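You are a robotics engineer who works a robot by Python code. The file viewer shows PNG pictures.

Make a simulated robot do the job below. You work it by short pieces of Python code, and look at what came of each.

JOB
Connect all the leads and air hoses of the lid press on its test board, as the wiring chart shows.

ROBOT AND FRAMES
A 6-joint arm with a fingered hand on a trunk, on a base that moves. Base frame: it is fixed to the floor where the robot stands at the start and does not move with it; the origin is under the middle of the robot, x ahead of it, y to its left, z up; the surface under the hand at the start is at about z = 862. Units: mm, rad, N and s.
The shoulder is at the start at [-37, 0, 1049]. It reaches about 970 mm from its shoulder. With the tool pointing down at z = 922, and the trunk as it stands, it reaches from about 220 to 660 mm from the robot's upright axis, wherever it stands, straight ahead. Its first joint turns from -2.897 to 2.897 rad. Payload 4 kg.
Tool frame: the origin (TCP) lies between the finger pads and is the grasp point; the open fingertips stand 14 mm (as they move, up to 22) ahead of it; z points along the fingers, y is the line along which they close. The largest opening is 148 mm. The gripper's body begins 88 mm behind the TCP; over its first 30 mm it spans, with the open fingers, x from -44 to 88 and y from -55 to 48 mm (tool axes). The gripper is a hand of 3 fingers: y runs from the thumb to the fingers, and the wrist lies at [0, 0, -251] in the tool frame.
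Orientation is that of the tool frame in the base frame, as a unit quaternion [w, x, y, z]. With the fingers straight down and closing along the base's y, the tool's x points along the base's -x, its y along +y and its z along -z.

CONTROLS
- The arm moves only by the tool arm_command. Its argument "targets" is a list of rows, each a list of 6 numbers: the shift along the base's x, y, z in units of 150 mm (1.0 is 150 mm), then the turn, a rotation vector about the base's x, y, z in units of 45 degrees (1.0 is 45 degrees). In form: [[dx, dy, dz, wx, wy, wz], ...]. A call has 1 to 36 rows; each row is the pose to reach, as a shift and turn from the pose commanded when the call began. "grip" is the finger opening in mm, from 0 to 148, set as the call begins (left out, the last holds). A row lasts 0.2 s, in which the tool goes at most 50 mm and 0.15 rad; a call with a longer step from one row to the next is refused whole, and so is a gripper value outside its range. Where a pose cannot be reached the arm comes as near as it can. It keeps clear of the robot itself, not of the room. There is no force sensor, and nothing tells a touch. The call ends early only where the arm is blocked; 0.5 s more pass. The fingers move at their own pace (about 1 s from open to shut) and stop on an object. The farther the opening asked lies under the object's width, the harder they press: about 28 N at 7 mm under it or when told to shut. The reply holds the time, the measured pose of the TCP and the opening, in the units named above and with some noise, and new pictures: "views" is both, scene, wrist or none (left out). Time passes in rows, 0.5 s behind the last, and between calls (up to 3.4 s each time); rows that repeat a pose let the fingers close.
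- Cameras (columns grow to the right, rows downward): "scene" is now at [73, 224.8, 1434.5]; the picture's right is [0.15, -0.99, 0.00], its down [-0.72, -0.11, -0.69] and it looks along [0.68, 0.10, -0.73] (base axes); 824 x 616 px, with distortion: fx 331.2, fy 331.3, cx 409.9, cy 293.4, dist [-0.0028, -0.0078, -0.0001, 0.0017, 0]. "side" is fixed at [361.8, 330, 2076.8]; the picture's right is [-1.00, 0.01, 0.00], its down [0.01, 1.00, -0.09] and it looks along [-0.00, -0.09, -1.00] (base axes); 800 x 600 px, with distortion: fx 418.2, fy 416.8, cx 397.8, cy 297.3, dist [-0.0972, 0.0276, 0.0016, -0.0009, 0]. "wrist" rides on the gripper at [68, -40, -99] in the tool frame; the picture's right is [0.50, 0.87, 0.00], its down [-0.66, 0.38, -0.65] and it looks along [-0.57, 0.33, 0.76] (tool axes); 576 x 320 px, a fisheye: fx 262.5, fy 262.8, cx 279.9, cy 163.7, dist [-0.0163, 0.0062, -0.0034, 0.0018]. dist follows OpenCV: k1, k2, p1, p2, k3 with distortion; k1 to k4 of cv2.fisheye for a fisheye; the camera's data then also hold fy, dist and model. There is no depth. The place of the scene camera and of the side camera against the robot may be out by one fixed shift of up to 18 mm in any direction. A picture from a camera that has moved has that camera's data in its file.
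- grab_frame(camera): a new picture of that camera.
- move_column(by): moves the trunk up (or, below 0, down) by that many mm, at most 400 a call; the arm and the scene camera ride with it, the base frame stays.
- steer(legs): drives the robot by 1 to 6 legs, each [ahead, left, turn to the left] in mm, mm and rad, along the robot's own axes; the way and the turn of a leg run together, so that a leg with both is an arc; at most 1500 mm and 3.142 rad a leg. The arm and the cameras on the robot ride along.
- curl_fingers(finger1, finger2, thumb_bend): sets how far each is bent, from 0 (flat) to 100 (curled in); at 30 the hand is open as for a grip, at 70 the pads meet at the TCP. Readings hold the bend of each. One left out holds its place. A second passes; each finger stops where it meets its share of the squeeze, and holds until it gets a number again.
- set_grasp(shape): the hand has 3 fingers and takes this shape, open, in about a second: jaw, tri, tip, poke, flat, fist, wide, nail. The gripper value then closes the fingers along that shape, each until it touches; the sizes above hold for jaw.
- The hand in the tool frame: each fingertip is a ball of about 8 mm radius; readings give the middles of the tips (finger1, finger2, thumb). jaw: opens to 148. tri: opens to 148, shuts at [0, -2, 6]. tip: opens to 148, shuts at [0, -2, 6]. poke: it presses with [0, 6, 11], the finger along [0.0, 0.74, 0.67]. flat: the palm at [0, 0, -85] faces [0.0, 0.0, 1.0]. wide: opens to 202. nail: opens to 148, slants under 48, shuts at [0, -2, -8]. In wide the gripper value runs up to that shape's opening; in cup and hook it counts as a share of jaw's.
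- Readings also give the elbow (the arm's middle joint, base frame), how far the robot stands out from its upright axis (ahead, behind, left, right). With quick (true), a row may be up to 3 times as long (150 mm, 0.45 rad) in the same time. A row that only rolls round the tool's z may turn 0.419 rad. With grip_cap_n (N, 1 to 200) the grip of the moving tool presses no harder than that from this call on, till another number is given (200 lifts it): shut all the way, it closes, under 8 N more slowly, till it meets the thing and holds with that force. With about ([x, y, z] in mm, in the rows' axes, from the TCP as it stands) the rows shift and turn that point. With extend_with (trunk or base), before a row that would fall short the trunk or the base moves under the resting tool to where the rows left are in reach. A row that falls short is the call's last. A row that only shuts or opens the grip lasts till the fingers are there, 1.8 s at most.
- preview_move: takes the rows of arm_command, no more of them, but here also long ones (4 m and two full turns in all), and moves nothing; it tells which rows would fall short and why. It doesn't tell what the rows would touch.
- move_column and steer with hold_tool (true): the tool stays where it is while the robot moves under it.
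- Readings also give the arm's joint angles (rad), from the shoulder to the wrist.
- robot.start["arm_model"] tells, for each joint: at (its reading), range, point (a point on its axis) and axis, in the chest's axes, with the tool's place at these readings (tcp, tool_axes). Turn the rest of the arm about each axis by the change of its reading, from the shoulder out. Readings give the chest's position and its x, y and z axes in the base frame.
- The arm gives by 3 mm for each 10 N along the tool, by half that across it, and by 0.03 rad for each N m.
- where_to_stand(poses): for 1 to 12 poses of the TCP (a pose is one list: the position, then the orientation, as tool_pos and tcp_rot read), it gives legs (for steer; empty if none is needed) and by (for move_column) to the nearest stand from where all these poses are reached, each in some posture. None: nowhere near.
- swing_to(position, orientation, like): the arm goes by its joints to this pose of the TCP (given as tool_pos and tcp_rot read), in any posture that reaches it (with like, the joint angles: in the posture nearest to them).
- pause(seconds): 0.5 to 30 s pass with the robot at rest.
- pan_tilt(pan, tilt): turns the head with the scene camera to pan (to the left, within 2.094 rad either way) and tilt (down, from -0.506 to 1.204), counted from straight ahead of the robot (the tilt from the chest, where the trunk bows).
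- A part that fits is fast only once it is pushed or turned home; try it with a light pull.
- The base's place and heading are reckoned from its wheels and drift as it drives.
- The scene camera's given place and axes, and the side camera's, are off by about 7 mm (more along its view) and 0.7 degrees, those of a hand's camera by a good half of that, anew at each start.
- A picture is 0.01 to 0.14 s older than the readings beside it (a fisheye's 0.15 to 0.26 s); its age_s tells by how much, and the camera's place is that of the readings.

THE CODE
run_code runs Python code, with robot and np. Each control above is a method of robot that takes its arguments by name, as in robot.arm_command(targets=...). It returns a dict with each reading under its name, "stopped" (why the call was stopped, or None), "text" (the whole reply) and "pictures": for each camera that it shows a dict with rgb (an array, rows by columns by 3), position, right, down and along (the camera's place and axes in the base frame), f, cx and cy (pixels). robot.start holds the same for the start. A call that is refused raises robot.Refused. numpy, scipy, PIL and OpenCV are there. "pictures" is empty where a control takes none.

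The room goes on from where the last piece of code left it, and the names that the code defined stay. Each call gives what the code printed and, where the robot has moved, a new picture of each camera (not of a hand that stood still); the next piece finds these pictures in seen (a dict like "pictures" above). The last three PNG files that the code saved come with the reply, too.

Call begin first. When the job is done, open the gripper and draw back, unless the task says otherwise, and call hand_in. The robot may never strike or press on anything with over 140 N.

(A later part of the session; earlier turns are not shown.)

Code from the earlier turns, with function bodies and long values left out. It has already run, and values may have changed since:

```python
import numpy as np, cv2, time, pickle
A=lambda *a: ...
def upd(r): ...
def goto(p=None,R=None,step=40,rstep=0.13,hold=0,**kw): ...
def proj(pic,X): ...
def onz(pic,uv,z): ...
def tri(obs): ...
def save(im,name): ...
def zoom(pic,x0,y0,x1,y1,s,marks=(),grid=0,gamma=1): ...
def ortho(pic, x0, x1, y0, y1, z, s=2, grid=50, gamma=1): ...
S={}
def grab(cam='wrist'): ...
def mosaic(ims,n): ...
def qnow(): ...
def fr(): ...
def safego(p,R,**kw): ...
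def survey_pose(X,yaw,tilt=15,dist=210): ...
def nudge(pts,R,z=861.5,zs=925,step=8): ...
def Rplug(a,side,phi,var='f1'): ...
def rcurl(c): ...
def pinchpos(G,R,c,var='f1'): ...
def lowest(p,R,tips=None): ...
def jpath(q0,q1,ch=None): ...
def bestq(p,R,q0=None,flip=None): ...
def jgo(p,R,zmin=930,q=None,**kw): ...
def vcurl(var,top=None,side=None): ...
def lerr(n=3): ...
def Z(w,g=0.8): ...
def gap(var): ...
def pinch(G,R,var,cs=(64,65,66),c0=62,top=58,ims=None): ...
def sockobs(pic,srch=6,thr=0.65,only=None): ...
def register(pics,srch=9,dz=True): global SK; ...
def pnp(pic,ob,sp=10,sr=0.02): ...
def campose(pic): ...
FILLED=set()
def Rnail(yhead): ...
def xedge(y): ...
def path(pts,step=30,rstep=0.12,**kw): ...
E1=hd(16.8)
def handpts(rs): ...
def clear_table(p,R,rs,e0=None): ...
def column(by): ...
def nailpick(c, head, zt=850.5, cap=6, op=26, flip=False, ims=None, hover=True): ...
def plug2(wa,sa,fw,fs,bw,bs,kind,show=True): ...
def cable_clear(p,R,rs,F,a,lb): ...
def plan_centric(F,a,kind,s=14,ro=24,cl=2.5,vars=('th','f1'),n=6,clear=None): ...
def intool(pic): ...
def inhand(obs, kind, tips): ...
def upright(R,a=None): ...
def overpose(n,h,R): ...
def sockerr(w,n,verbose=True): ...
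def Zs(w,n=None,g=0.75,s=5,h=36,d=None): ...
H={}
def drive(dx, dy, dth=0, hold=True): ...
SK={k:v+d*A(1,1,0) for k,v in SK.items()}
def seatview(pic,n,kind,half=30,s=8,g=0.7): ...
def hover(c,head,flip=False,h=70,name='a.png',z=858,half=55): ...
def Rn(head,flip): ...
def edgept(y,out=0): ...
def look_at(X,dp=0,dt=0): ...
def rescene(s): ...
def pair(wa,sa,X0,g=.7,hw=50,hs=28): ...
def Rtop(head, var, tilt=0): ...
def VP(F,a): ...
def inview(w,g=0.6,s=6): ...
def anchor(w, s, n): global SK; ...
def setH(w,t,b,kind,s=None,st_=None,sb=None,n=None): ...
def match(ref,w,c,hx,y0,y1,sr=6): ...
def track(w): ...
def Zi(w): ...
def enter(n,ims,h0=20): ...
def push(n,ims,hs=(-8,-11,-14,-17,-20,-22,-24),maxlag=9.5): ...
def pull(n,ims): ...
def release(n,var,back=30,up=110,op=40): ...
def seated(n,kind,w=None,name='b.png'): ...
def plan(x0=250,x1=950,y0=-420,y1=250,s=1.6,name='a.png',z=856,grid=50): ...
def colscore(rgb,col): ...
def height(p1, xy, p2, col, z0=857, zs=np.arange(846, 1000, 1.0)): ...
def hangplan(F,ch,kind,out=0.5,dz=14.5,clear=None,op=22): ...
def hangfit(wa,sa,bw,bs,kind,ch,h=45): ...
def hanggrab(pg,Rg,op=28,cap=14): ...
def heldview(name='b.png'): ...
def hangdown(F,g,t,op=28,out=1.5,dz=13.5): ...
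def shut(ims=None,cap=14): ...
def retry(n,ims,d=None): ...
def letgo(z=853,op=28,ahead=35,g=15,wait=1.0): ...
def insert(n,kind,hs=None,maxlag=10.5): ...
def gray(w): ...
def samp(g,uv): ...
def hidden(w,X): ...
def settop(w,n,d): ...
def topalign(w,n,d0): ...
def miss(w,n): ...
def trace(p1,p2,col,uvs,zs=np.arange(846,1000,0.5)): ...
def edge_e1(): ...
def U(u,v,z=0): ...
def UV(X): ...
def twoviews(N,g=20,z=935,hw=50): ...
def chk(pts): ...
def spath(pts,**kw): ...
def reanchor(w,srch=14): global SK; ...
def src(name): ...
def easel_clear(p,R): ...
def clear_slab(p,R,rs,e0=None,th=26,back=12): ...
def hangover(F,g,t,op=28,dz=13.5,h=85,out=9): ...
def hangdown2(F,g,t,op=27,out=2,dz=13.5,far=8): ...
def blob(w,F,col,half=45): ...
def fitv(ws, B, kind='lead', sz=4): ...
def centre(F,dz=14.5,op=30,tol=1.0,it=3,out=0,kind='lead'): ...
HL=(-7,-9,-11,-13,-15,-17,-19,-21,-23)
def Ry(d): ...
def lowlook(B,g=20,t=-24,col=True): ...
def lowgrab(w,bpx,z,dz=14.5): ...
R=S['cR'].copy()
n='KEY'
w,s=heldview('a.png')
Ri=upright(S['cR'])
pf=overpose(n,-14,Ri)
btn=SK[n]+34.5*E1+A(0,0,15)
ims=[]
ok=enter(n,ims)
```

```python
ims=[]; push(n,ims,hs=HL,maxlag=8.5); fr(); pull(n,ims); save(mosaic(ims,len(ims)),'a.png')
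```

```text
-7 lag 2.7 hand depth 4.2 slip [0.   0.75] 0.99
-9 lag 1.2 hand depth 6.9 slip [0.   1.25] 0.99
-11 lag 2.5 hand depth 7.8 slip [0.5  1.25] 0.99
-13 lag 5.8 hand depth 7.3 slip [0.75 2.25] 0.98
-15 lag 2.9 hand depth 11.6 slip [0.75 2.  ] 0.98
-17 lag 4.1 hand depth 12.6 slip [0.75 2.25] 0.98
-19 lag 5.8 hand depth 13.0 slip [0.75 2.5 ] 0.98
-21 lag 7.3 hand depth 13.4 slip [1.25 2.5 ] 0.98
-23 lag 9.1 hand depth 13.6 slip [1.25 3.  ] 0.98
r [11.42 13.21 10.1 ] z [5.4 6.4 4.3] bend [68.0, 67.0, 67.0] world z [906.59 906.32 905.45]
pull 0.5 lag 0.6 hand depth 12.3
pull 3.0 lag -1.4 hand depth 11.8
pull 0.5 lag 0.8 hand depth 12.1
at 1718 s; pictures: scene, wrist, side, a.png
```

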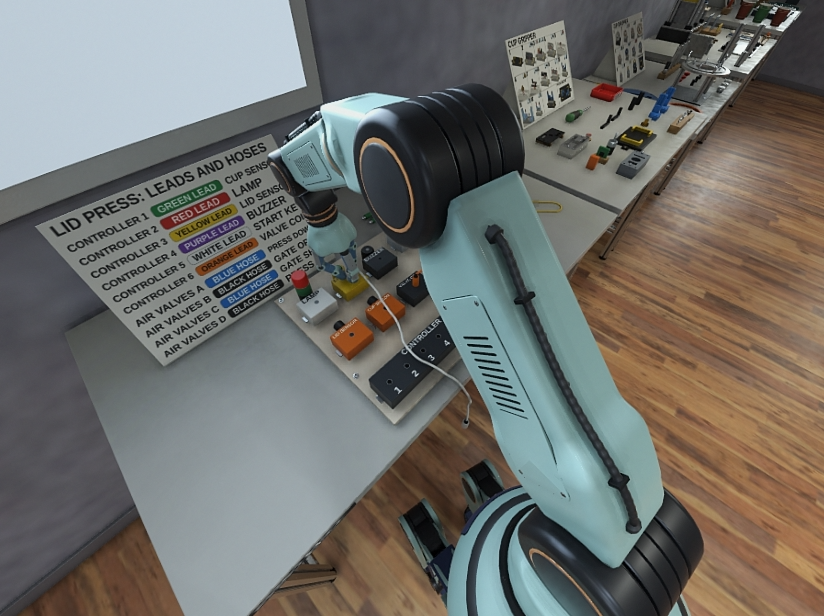

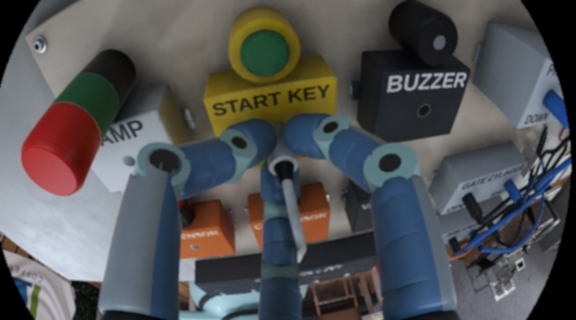

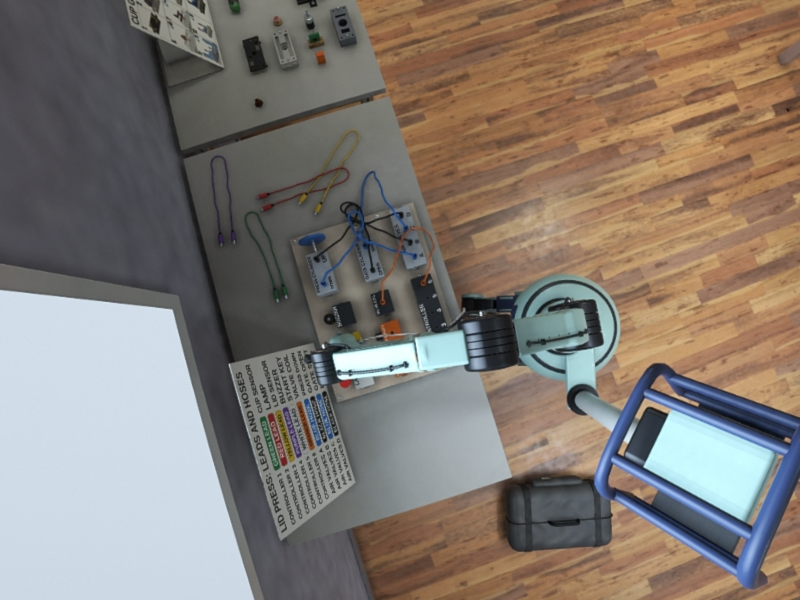

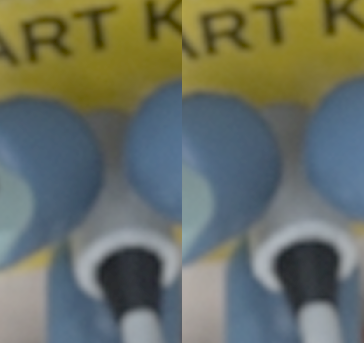

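```python
release(n,'th',back=0,up=75,op=28); goto(grip=60,hold=4); seated(n,'lead')
p=S['cp'].copy()
spath([(p+A(0,0,60),S['cR']),(U(200,150,1080),Rtop(-60,'th',-5)),(U(110,100,1080),Rtop(17,'th',-15))],step=35); upd(robot.pause(seconds=6))
s1=rescene(grab('scene'))
drive(-385,-110,hold=False); upd(robot.pause(seconds=3))
s2=rescene(grab('scene'))
def pairN(s1,s2,N,hw=50):
    ims=[]
    for s_ in (s1,s2):
        c=proj(s_,N)[0]; x,y=int(c[0]),int(c[1]); ims.append(zoom(s_,x-hw,y-hw,x+hw,y+hw,6,grid=10,gamma=0.7))
    save(np.hstack(ims),'a.png')
pairN(s1,s2,U(-18,190,760))
```

```text
scene pnp 7 [ 1.72 -0.47  0.2   0.19  1.44  0.88] 0.04
KEY front face above the top: -0.2 mm
scene pnp 8 [ 1.26 -0.41  0.09  0.24  1.59  0.68] 0.04
[-426.4, 204.2, -0.002] [-75.8, 86.4, 1078.2] [0.457, -0.204, 0.0, 2.016, 0.307, 0.991, -0.883]
scene pnp 8 [ 3.79  0.58 -4.17  0.11  1.46  0.22] 0.08
at 1740 s; pictures: scene, wrist, side, b.png, a.png
```

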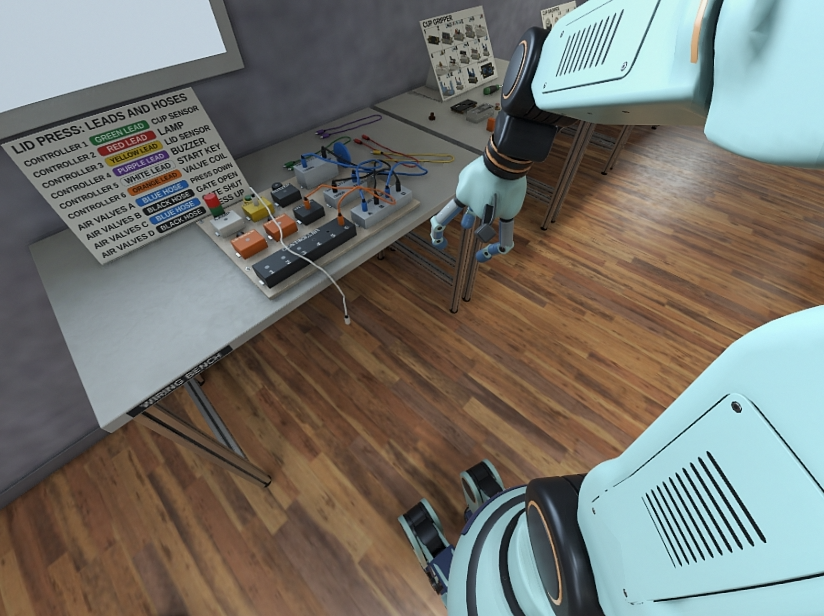

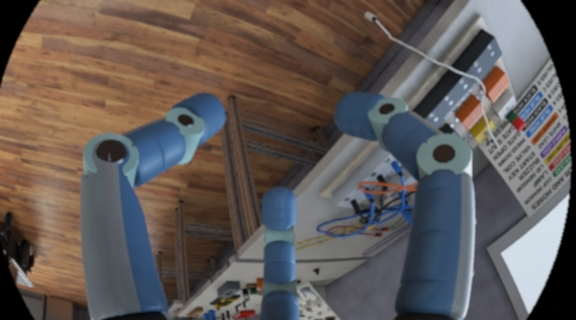

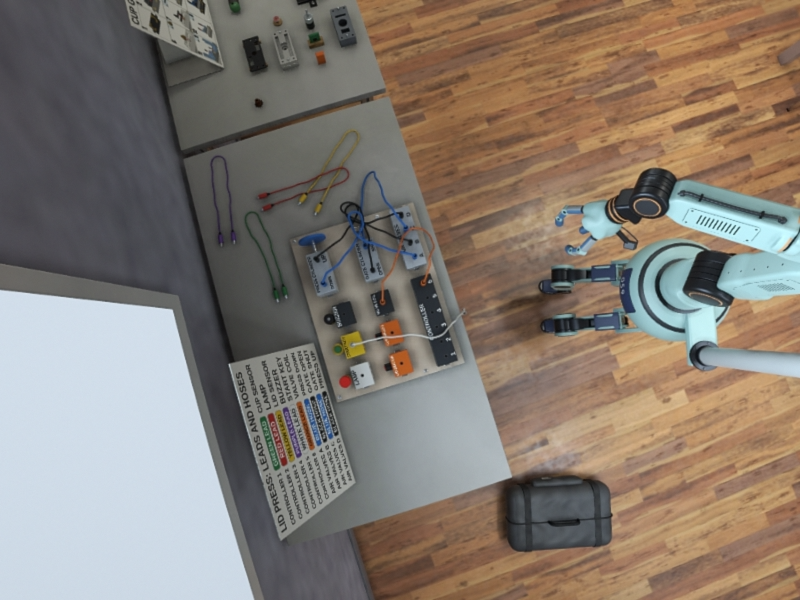

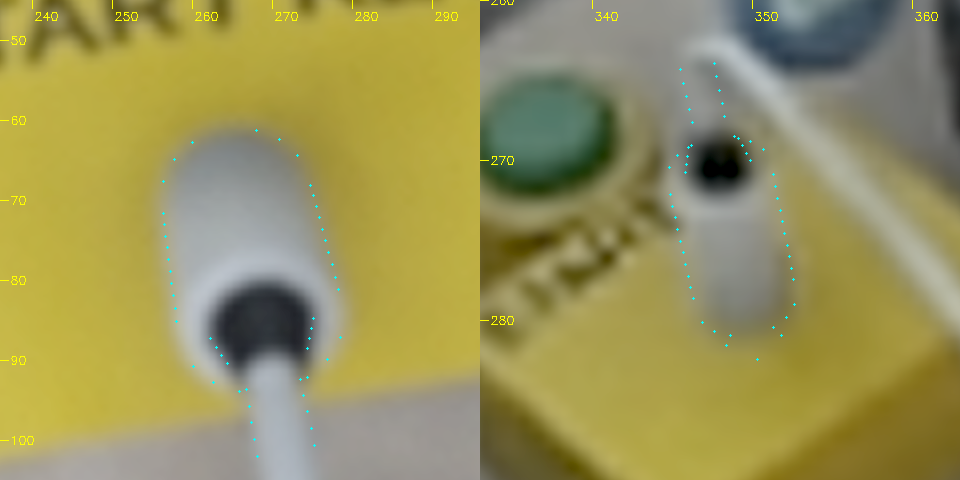

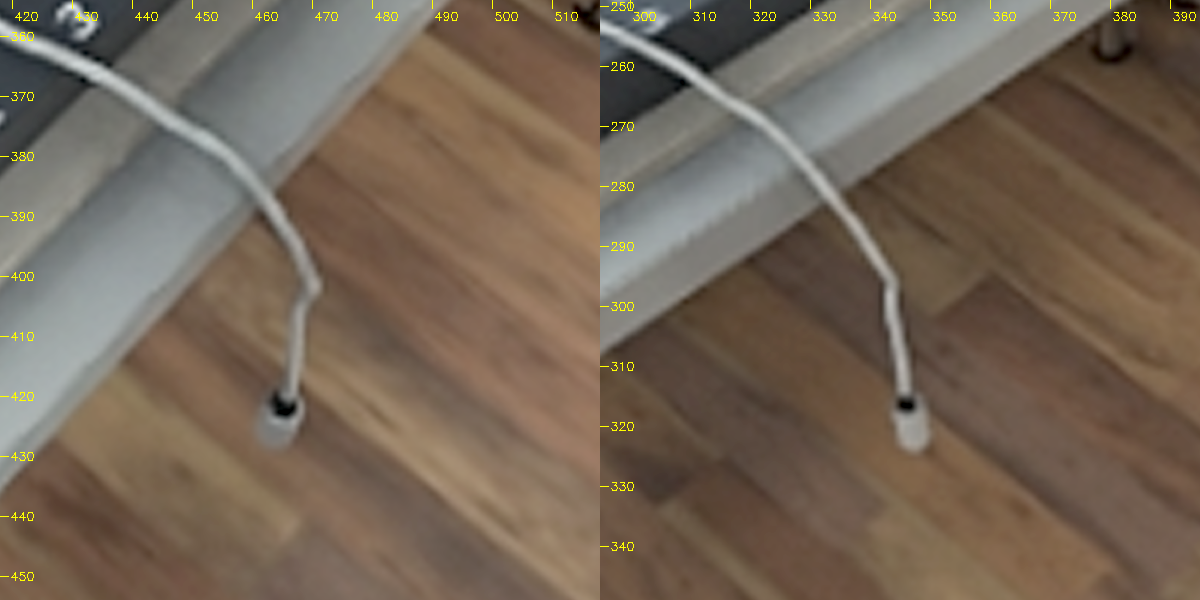

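```python
B,res=tri([(s1,(465,423)),(s2,(346.3,317.5))]); print(B,res)
K,res=tri([(s1,(470,402)),(s2,(343,296))]); print(UV(K),res)
w=lowlook(B,g=15,t=-25); print(qnow())
```

```text
[140.38 259.39 708.19] [0.47 0.47]
[-19.9 195.1 782.3] [1.01 1.01]
uv [-29.9 207.7 708.2] clear 44.7
[-492.4, 203.7, 966.1] [-111.0, 206.0]
[array([-0.06,  0.55,  1.83,  0.55,  0.15, -0.74]), array([-0.03,  0.41,  2.03,  0.95,  0.11, -1.16])]
[-0.03  0.42  2.02  0.94  0.12 -1.16]
at 1747 s; pictures: scene, wrist, side, a.png
```

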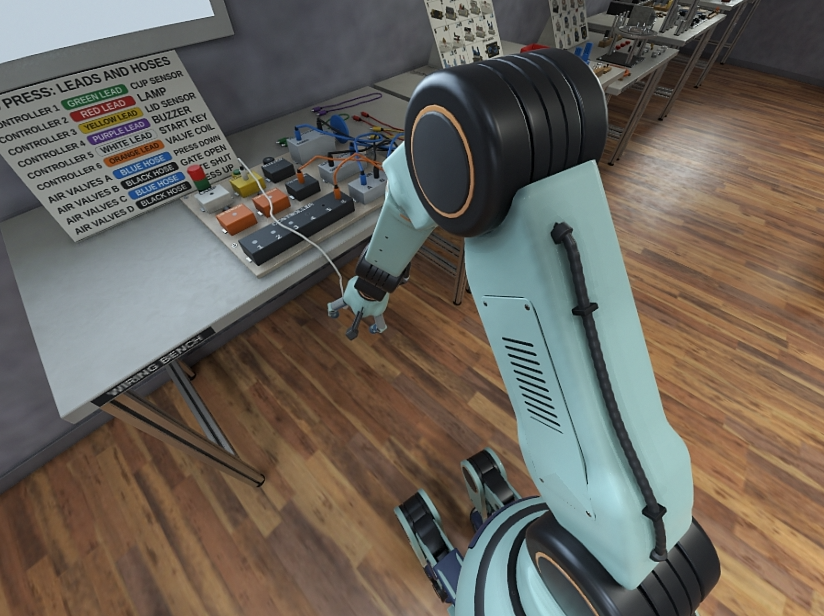

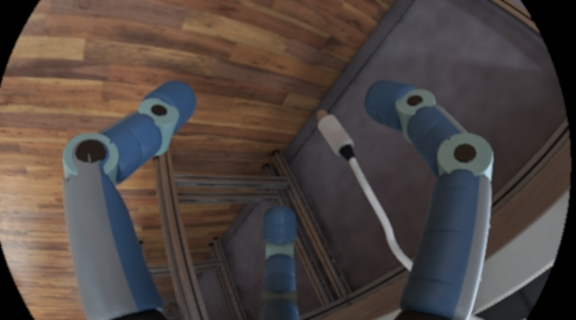

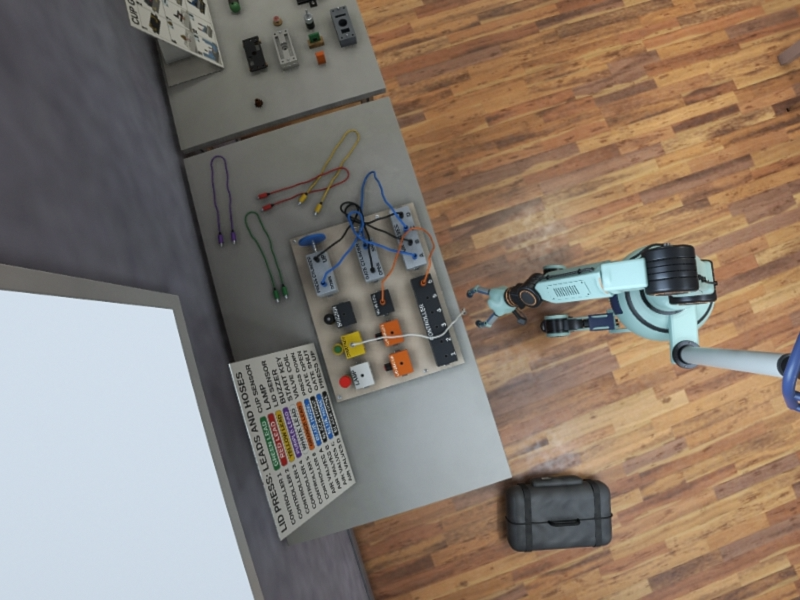

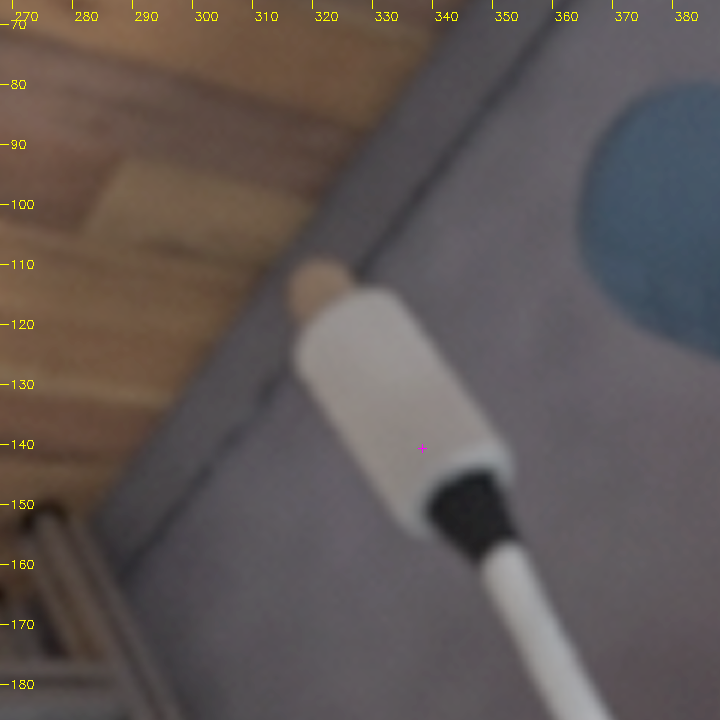

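```python
F=lowgrab(w,(344,148),714); print(qnow())
```

```text
[142.23 259.63 689.39] 43
[141.85 260.73 688.74] 38
[142.63 259.6  689.53] 41
[143.24 258.92 688.01] 42 tool [-0.25 -0.59  6.34]
0.7247885912367503
r [13.71 11.93 12.3 ] z [4.8 4.9 5. ] bend [67.0, 68.0, 66.0] world z [707.03 706.69 698.76]
r [13.71 10.83 11.3 ] z [4.8 4.6 5.1] bend [68.0, 68.0, 67.0] world z [706.93 706.44 699.  ]
r 11.944133333333335
[-0.06  0.54  1.81  0.49  0.16 -0.68]
at 1757 s; pictures: scene, wrist, side, a.png, b.png
```

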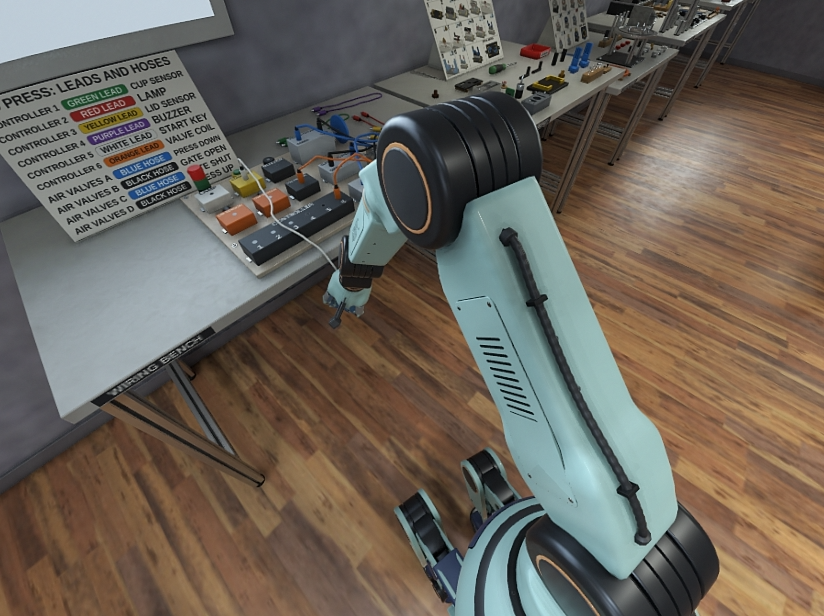

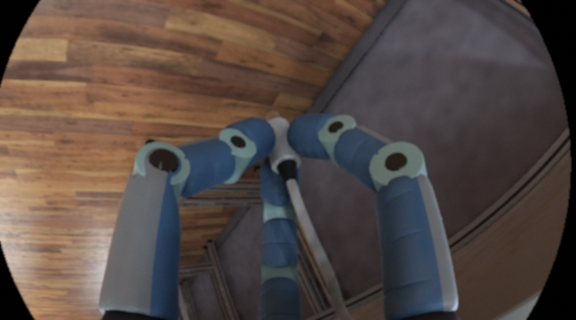

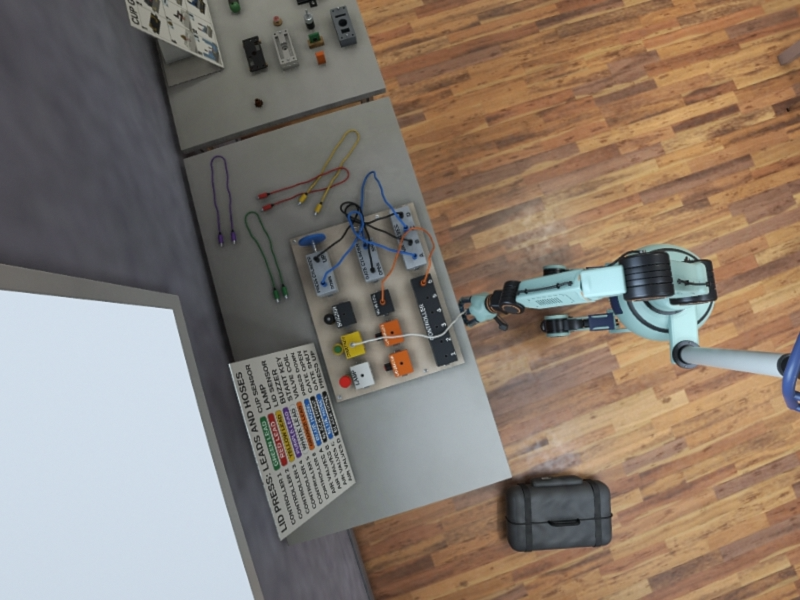

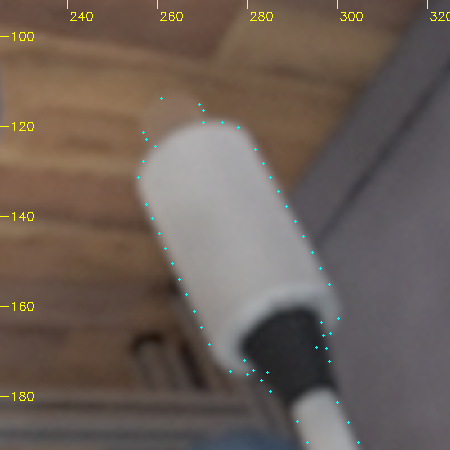

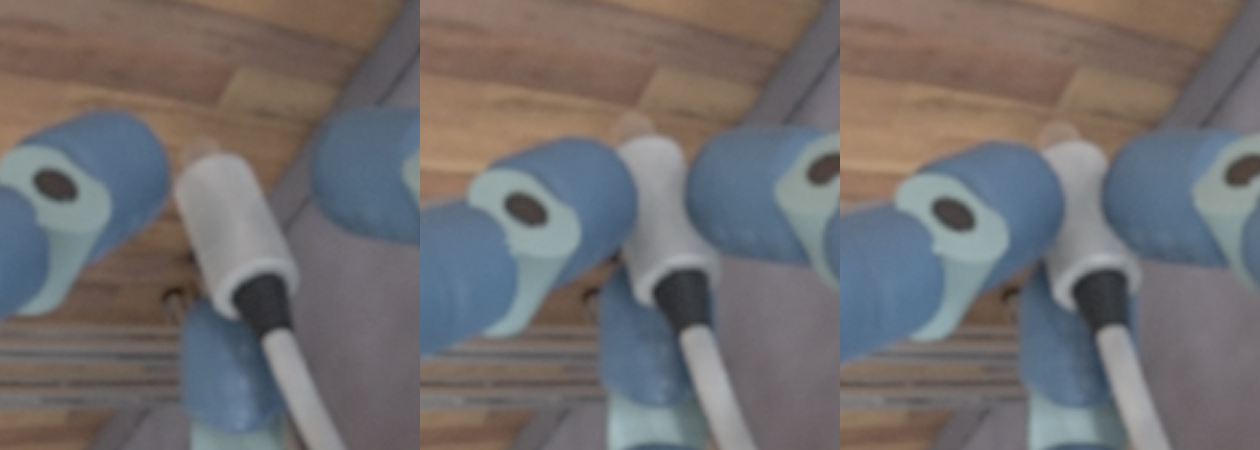

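```python
v0=UV(S['cp'])[1]
spath([(U(-48,v0,740),Rtop(15,'th',-20)),(U(-72,v0,820),Rtop(15,'th',-14)),(U(-60,v0,910),Rtop(15,'th',-12)),(U(-25,v0,1000),Rtop(15,'th',-12))],step=14)
column(S['r']['trunk travel left (down, up)'][1]-118)
spath([(U(30,v0-10,1090),Rtop(17,'th',-12))],step=18)
drive(220,-40)
spath([(U(130,150,1190),Rtop(20,'th',-12))],step=18)
drive(120,-20)
spath([(U(160,0,1160),Rtop(40,'th',-12)),(U(185,-110,1085),Rtop(55,'th',-10)),(U(165,-100,1065),Rtop(50,'th',-10))],step=16); goto(hold=2)
s=grab('scene'); im1=s['rgb'][120:420,200:600]
spath([(U(120,20,1065),Rtop(20,'th',-10)),(U(95,144,1040),Rtop(-30,'th',-10))],step=16); goto(hold=2); fr()
drive(-90,20)
n='C5'
safego(SK[n]+A(0,0,90),Rtop(-72,'th',-10),step=15,hold=3); print(qnow())
w,s=heldview('a.png'); save(cv2.resize(im1,None,fx=2,fy=2,interpolation=cv2.INTER_CUBIC),'b.png')
```

```text
[-496.7, 205.1, 1053.7] [-199.0, 118.0]
[-211.3, 163.1, -0.002] [200.2, 265.0, 1091.4] [-0.25, -0.094, 0.0, 1.834, -0.035, 1.019, -0.044]
[-93.7, 144.7, -0.006] [309.3, 249.7, 1190.1] [-0.278, -0.138, 0.0, 1.6, -0.033, 1.299, -0.079]
r [12.18 11.3  11.2 ] z [5.4 5.  4. ] bend [68.0, 68.0, 67.0] world z [1035.14 1035.51 1033.48]
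[-182.3, 163.7, 0.002] [279.0, 231.6, 1039.0] [-0.227, 0.101, 0.0, 1.728, -0.188, 1.016, 0.833]
[-0.24  0.21  1.74 -0.25  1.03  1.62]
scene pnp 8 [ 2.72  0.94 -0.87  0.29  0.82  0.34] 0.04
at 1792 s; pictures: scene, wrist, side, a.png, b.png
```

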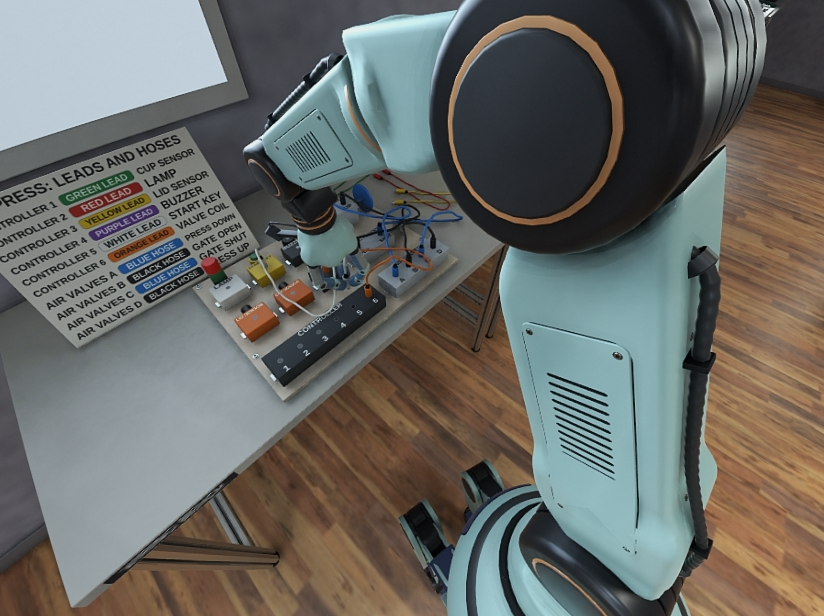

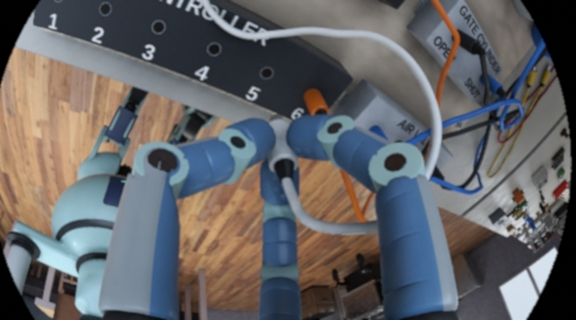

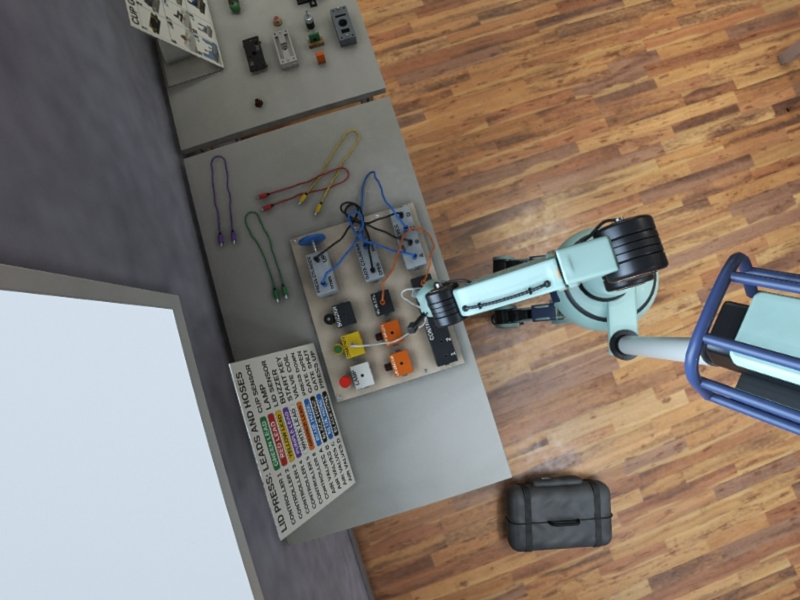

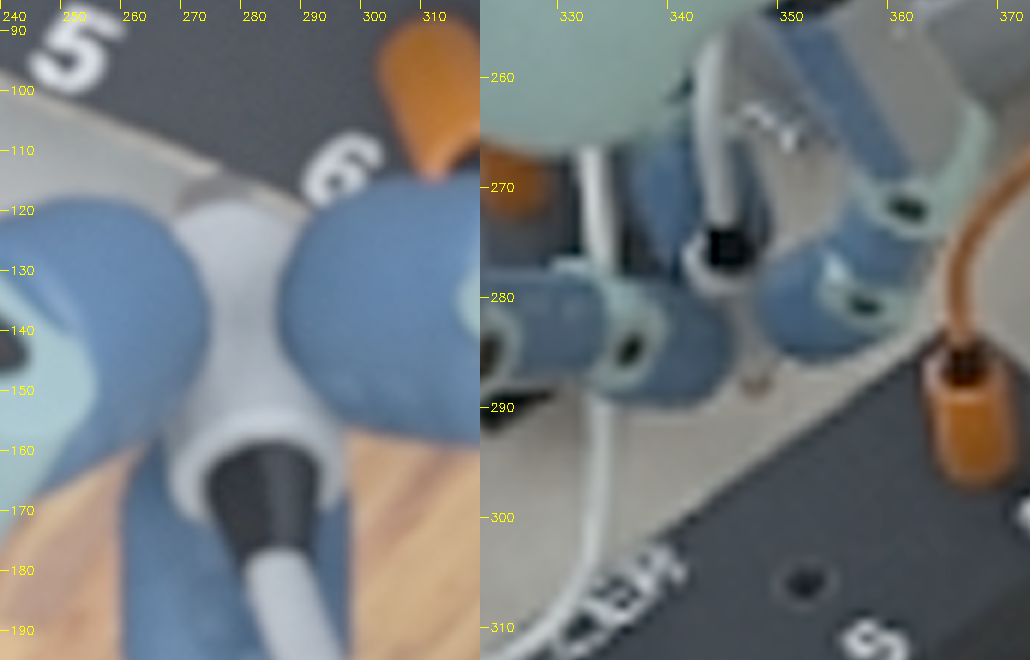

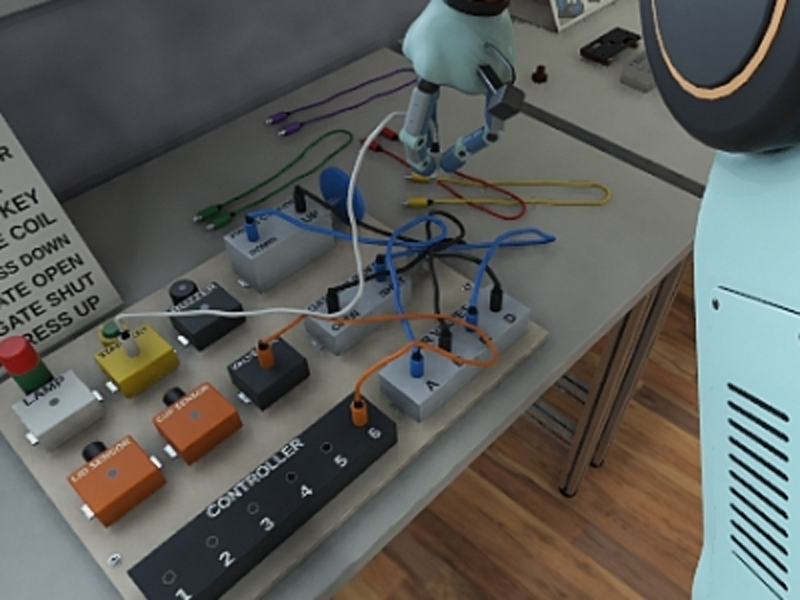

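```python
reanchor(w); H.pop('top',None); H.pop('d',None)
setH(w,(275.3,120.8),(283,164),'lead',s,(348,287.2),(345,276.7),n)
ims=[]; H.pop('z0',None); ok=enter(n,ims); print(ok); save(mosaic(ims,len(ims)),'a.png')
```

```text
reanchor ['C2', 'C3', 'C4', 'C5'] [ 2.22 -1.21  0.  ]
scene pnp 8 [ 2.58 -0.28  0.32  0.54  0.94  0.31] 0.05
tip [ 0.91 -3.11 29.06] back [-0.01  1.3  -3.67] axis [ 0.03 -0.13  0.99] tilt 7.8 cost 2.8 sd [0.54 0.4  0.85]
track [0. 0.] 0.98 [0. 0.] 0.99
miss [  0.96  -0.26 -21.96]
track [-0.25  0.  ] 0.97 [0.   0.25] 0.99
miss [ 0.56 -0.77 -9.84]
miss [-0.34 -0.25 -5.73]
at -5: miss [0.65 0.16 4.39] lag -0.2 back moved [0.25 0.75] 0.99
True
at 1798 s; pictures: scene, wrist, side, a.png
```

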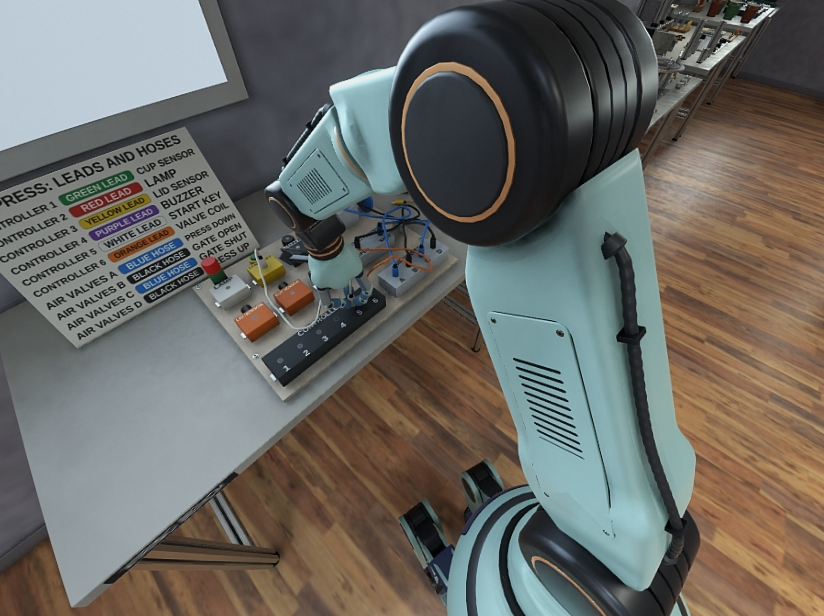

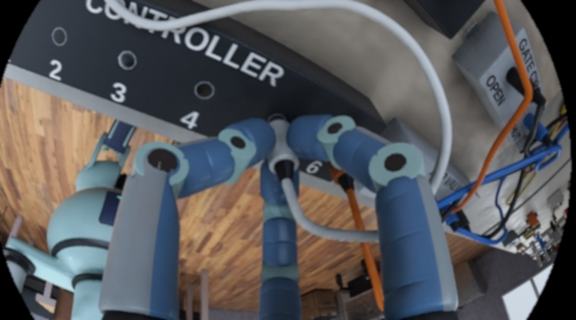

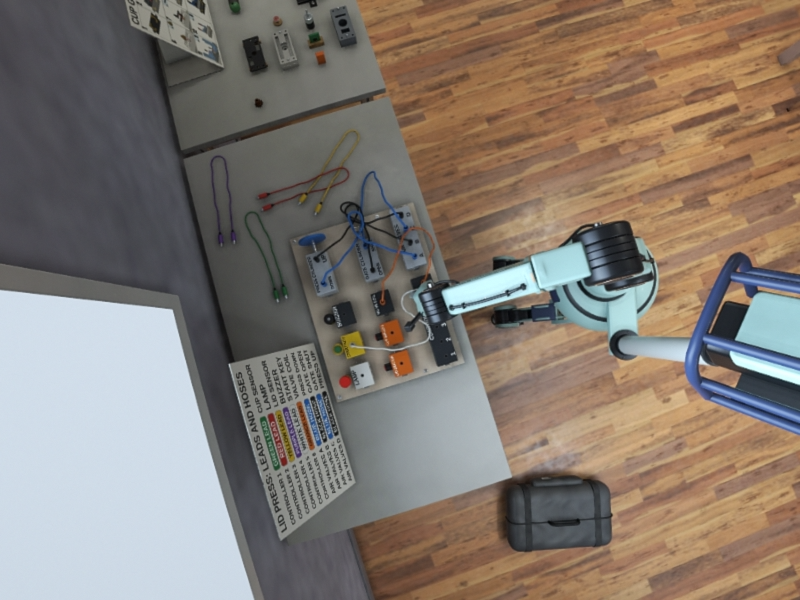

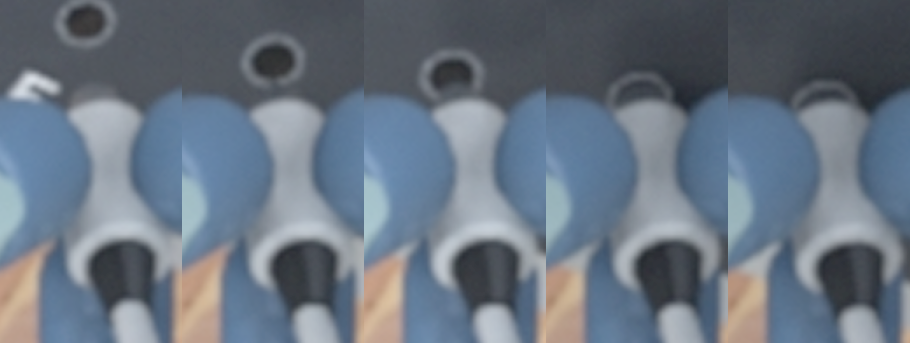

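```python
ims=[]; push(n,ims,hs=HL,maxlag=8.5); fr(); pull(n,ims); save(mosaic(ims,len(ims)),'a.png')
```

```text
-7 lag 0.5 hand depth 5.1 slip [0.5 1. ] 0.99
-9 lag 2.5 hand depth 6.1 slip [0.5 1. ] 0.99
-11 lag 2.9 hand depth 7.5 slip [0.5  1.75] 0.99
-13 lag 3.6 hand depth 8.2 slip [0.75 1.75] 0.99
-15 lag 3.4 hand depth 10.5 slip [0.75 1.75] 0.99
-17 lag 3.4 hand depth 12.2 slip [0.5  1.75] 0.99
-19 lag 4.9 hand depth 13.0 slip [0.5 2. ] 0.99
-21 lag 7.7 hand depth 13.2 slip [1.   2.75] 0.99
-23 lag 9.2 hand depth 13.7 slip [1.25 3.5 ] 0.99
r [13.26 11.94  9.9 ] z [3.5 4.5 2.5] bend [69.0, 69.0, 67.0] world z [913.47 913.1  912.42]
pull 0.5 lag -0.6 hand depth 12.7
pull 3.0 lag -2.6 hand depth 12.2
pull 0.5 lag -0.5 hand depth 12.6
at 1806 s; pictures: scene, wrist, side, a.png
```

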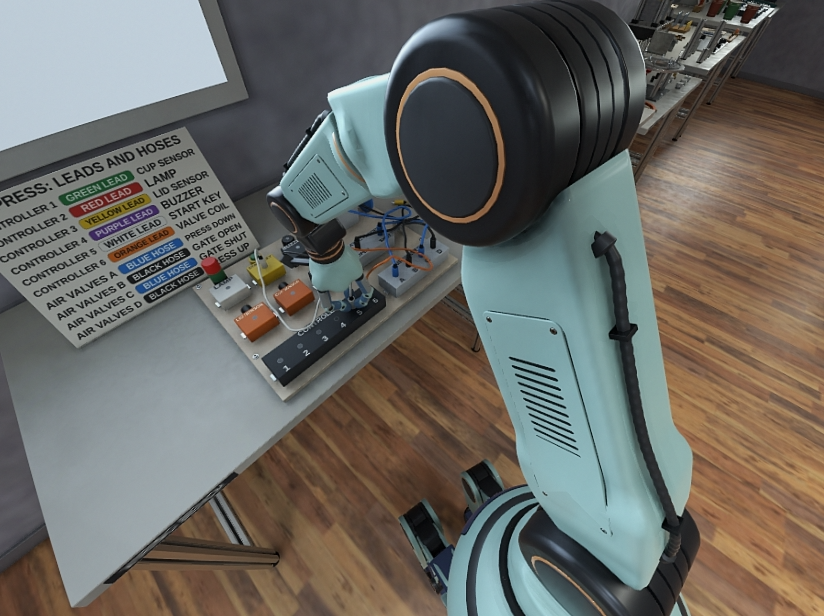

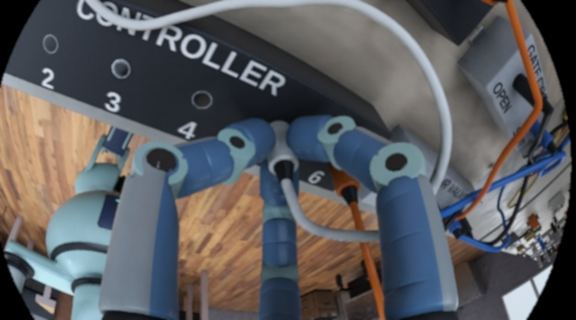

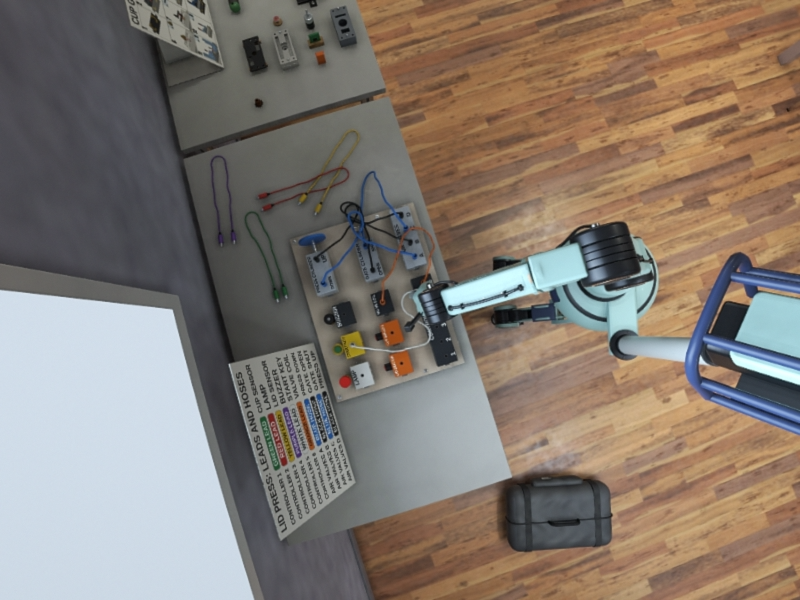

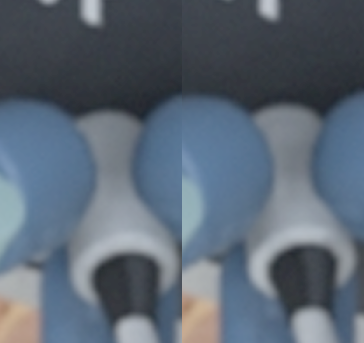

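```python
FILLED.add(n); goto(grip=30,hold=4); R=S['cR'].copy(); p=S['cp'].copy()
goto(p+A(0,0,30),step=10,hold=1); ims=[grab()['rgb']]
goto(p+A(0,0,55),step=10,hold=1); ims.append(grab()['rgb'])
goto(p+A(0,0,80),step=10,hold=2); ims.append(grab()['rgb']); save(np.hstack(ims),'a.png')
```

```text
at 1811 s; pictures: scene, wrist, side, a.png
```

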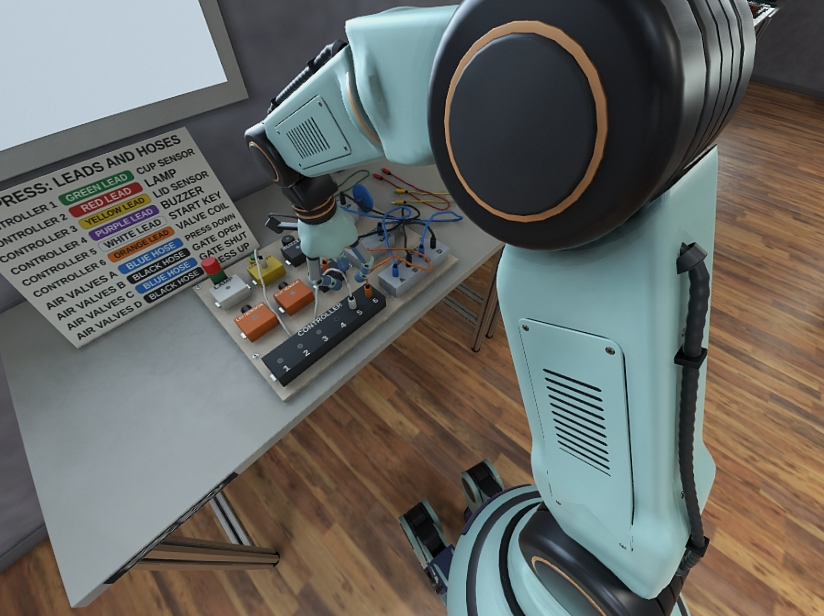

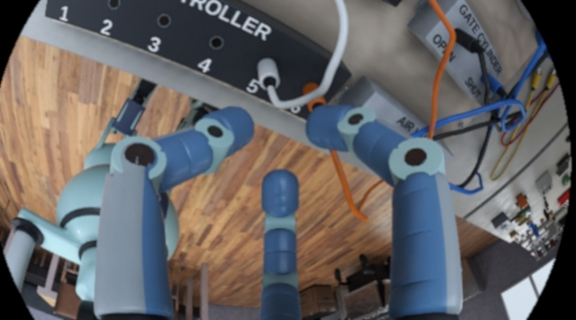

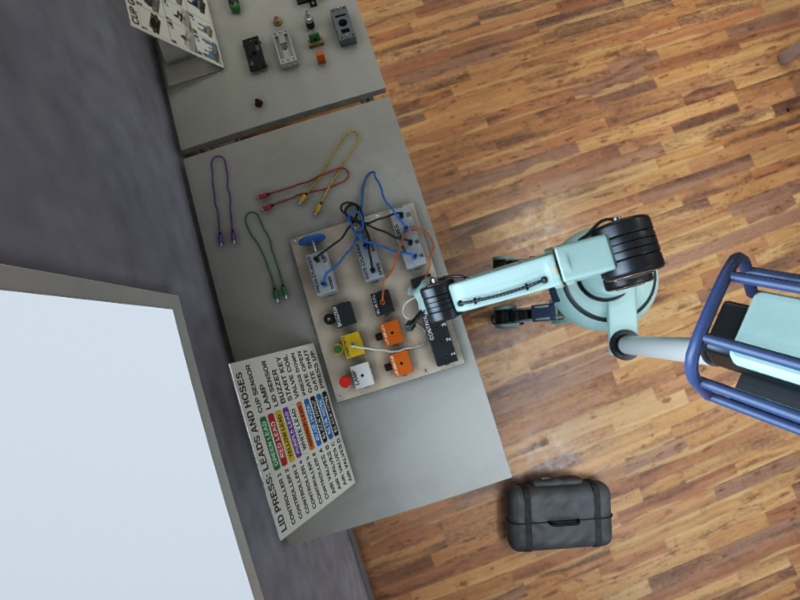

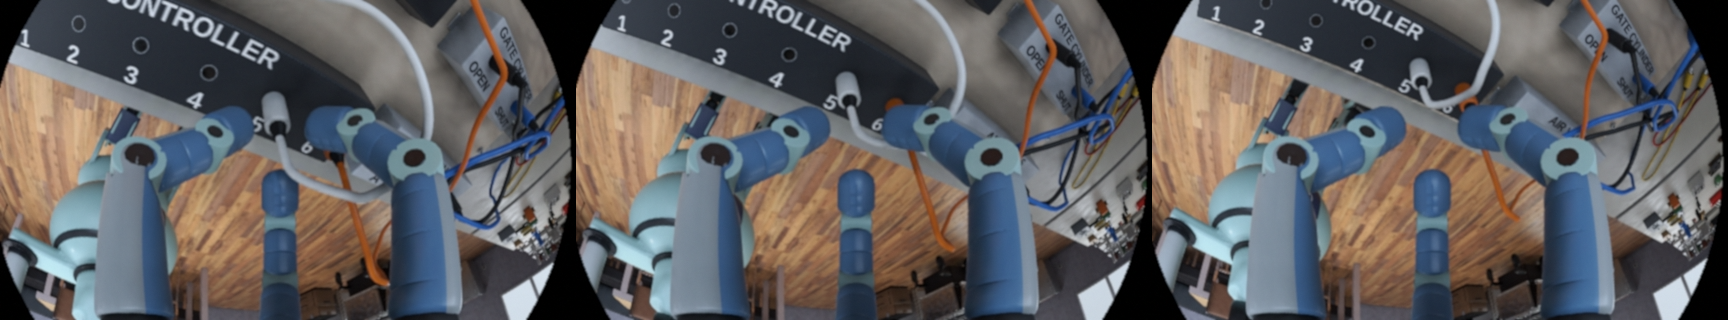

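```python
seated(n,'lead')
spath([(S['cp']+A(0,0,120),S['cR']),(A(300,130,1130),Rtop(-20,'th',0))],step=30)
drive(200,-260,hold=False); drive(85,-10,hold=False)
upd(robot.set_grasp(shape='wide'))
p,R=survey_pose(A(640,-130,850),0,tilt=15,dist=330); print(p); jgo(p,R,zmin=980,hold=3); w1=grab(); s=rescene(grab('scene')); print(qnow())
save(ortho(w1,430,950,-360,120,852,1.9,50,gamma=0.7),'a.png')
```

```text
scene pnp 8 [ 1.98 -0.73 -0.63  0.27  1.34  0.6 ] 0.04
C5 front face above the top: -0.1 mm
[13.8, -95.9, -0.013] [492.5, -135.5, 1130.7] [0.066, 0.19, 0.0, 1.312, 0.01, 1.457, 0.279]
[92.7, -108.5, -0.014] [575.3, -145.4, 1130.0] [0.066, 0.19, 0.0, 1.314, 0.01, 1.457, 0.279]
[ 583.81 -130.39 1050.18]
scene pnp 6 [ 3.56 -3.7   3.29  0.27  0.27  0.45] 0.05
[ 0.03  0.43  1.19 -0.01  1.61 -1.09]
at 1822 s; pictures: scene, wrist, side, b.png, a.png
```

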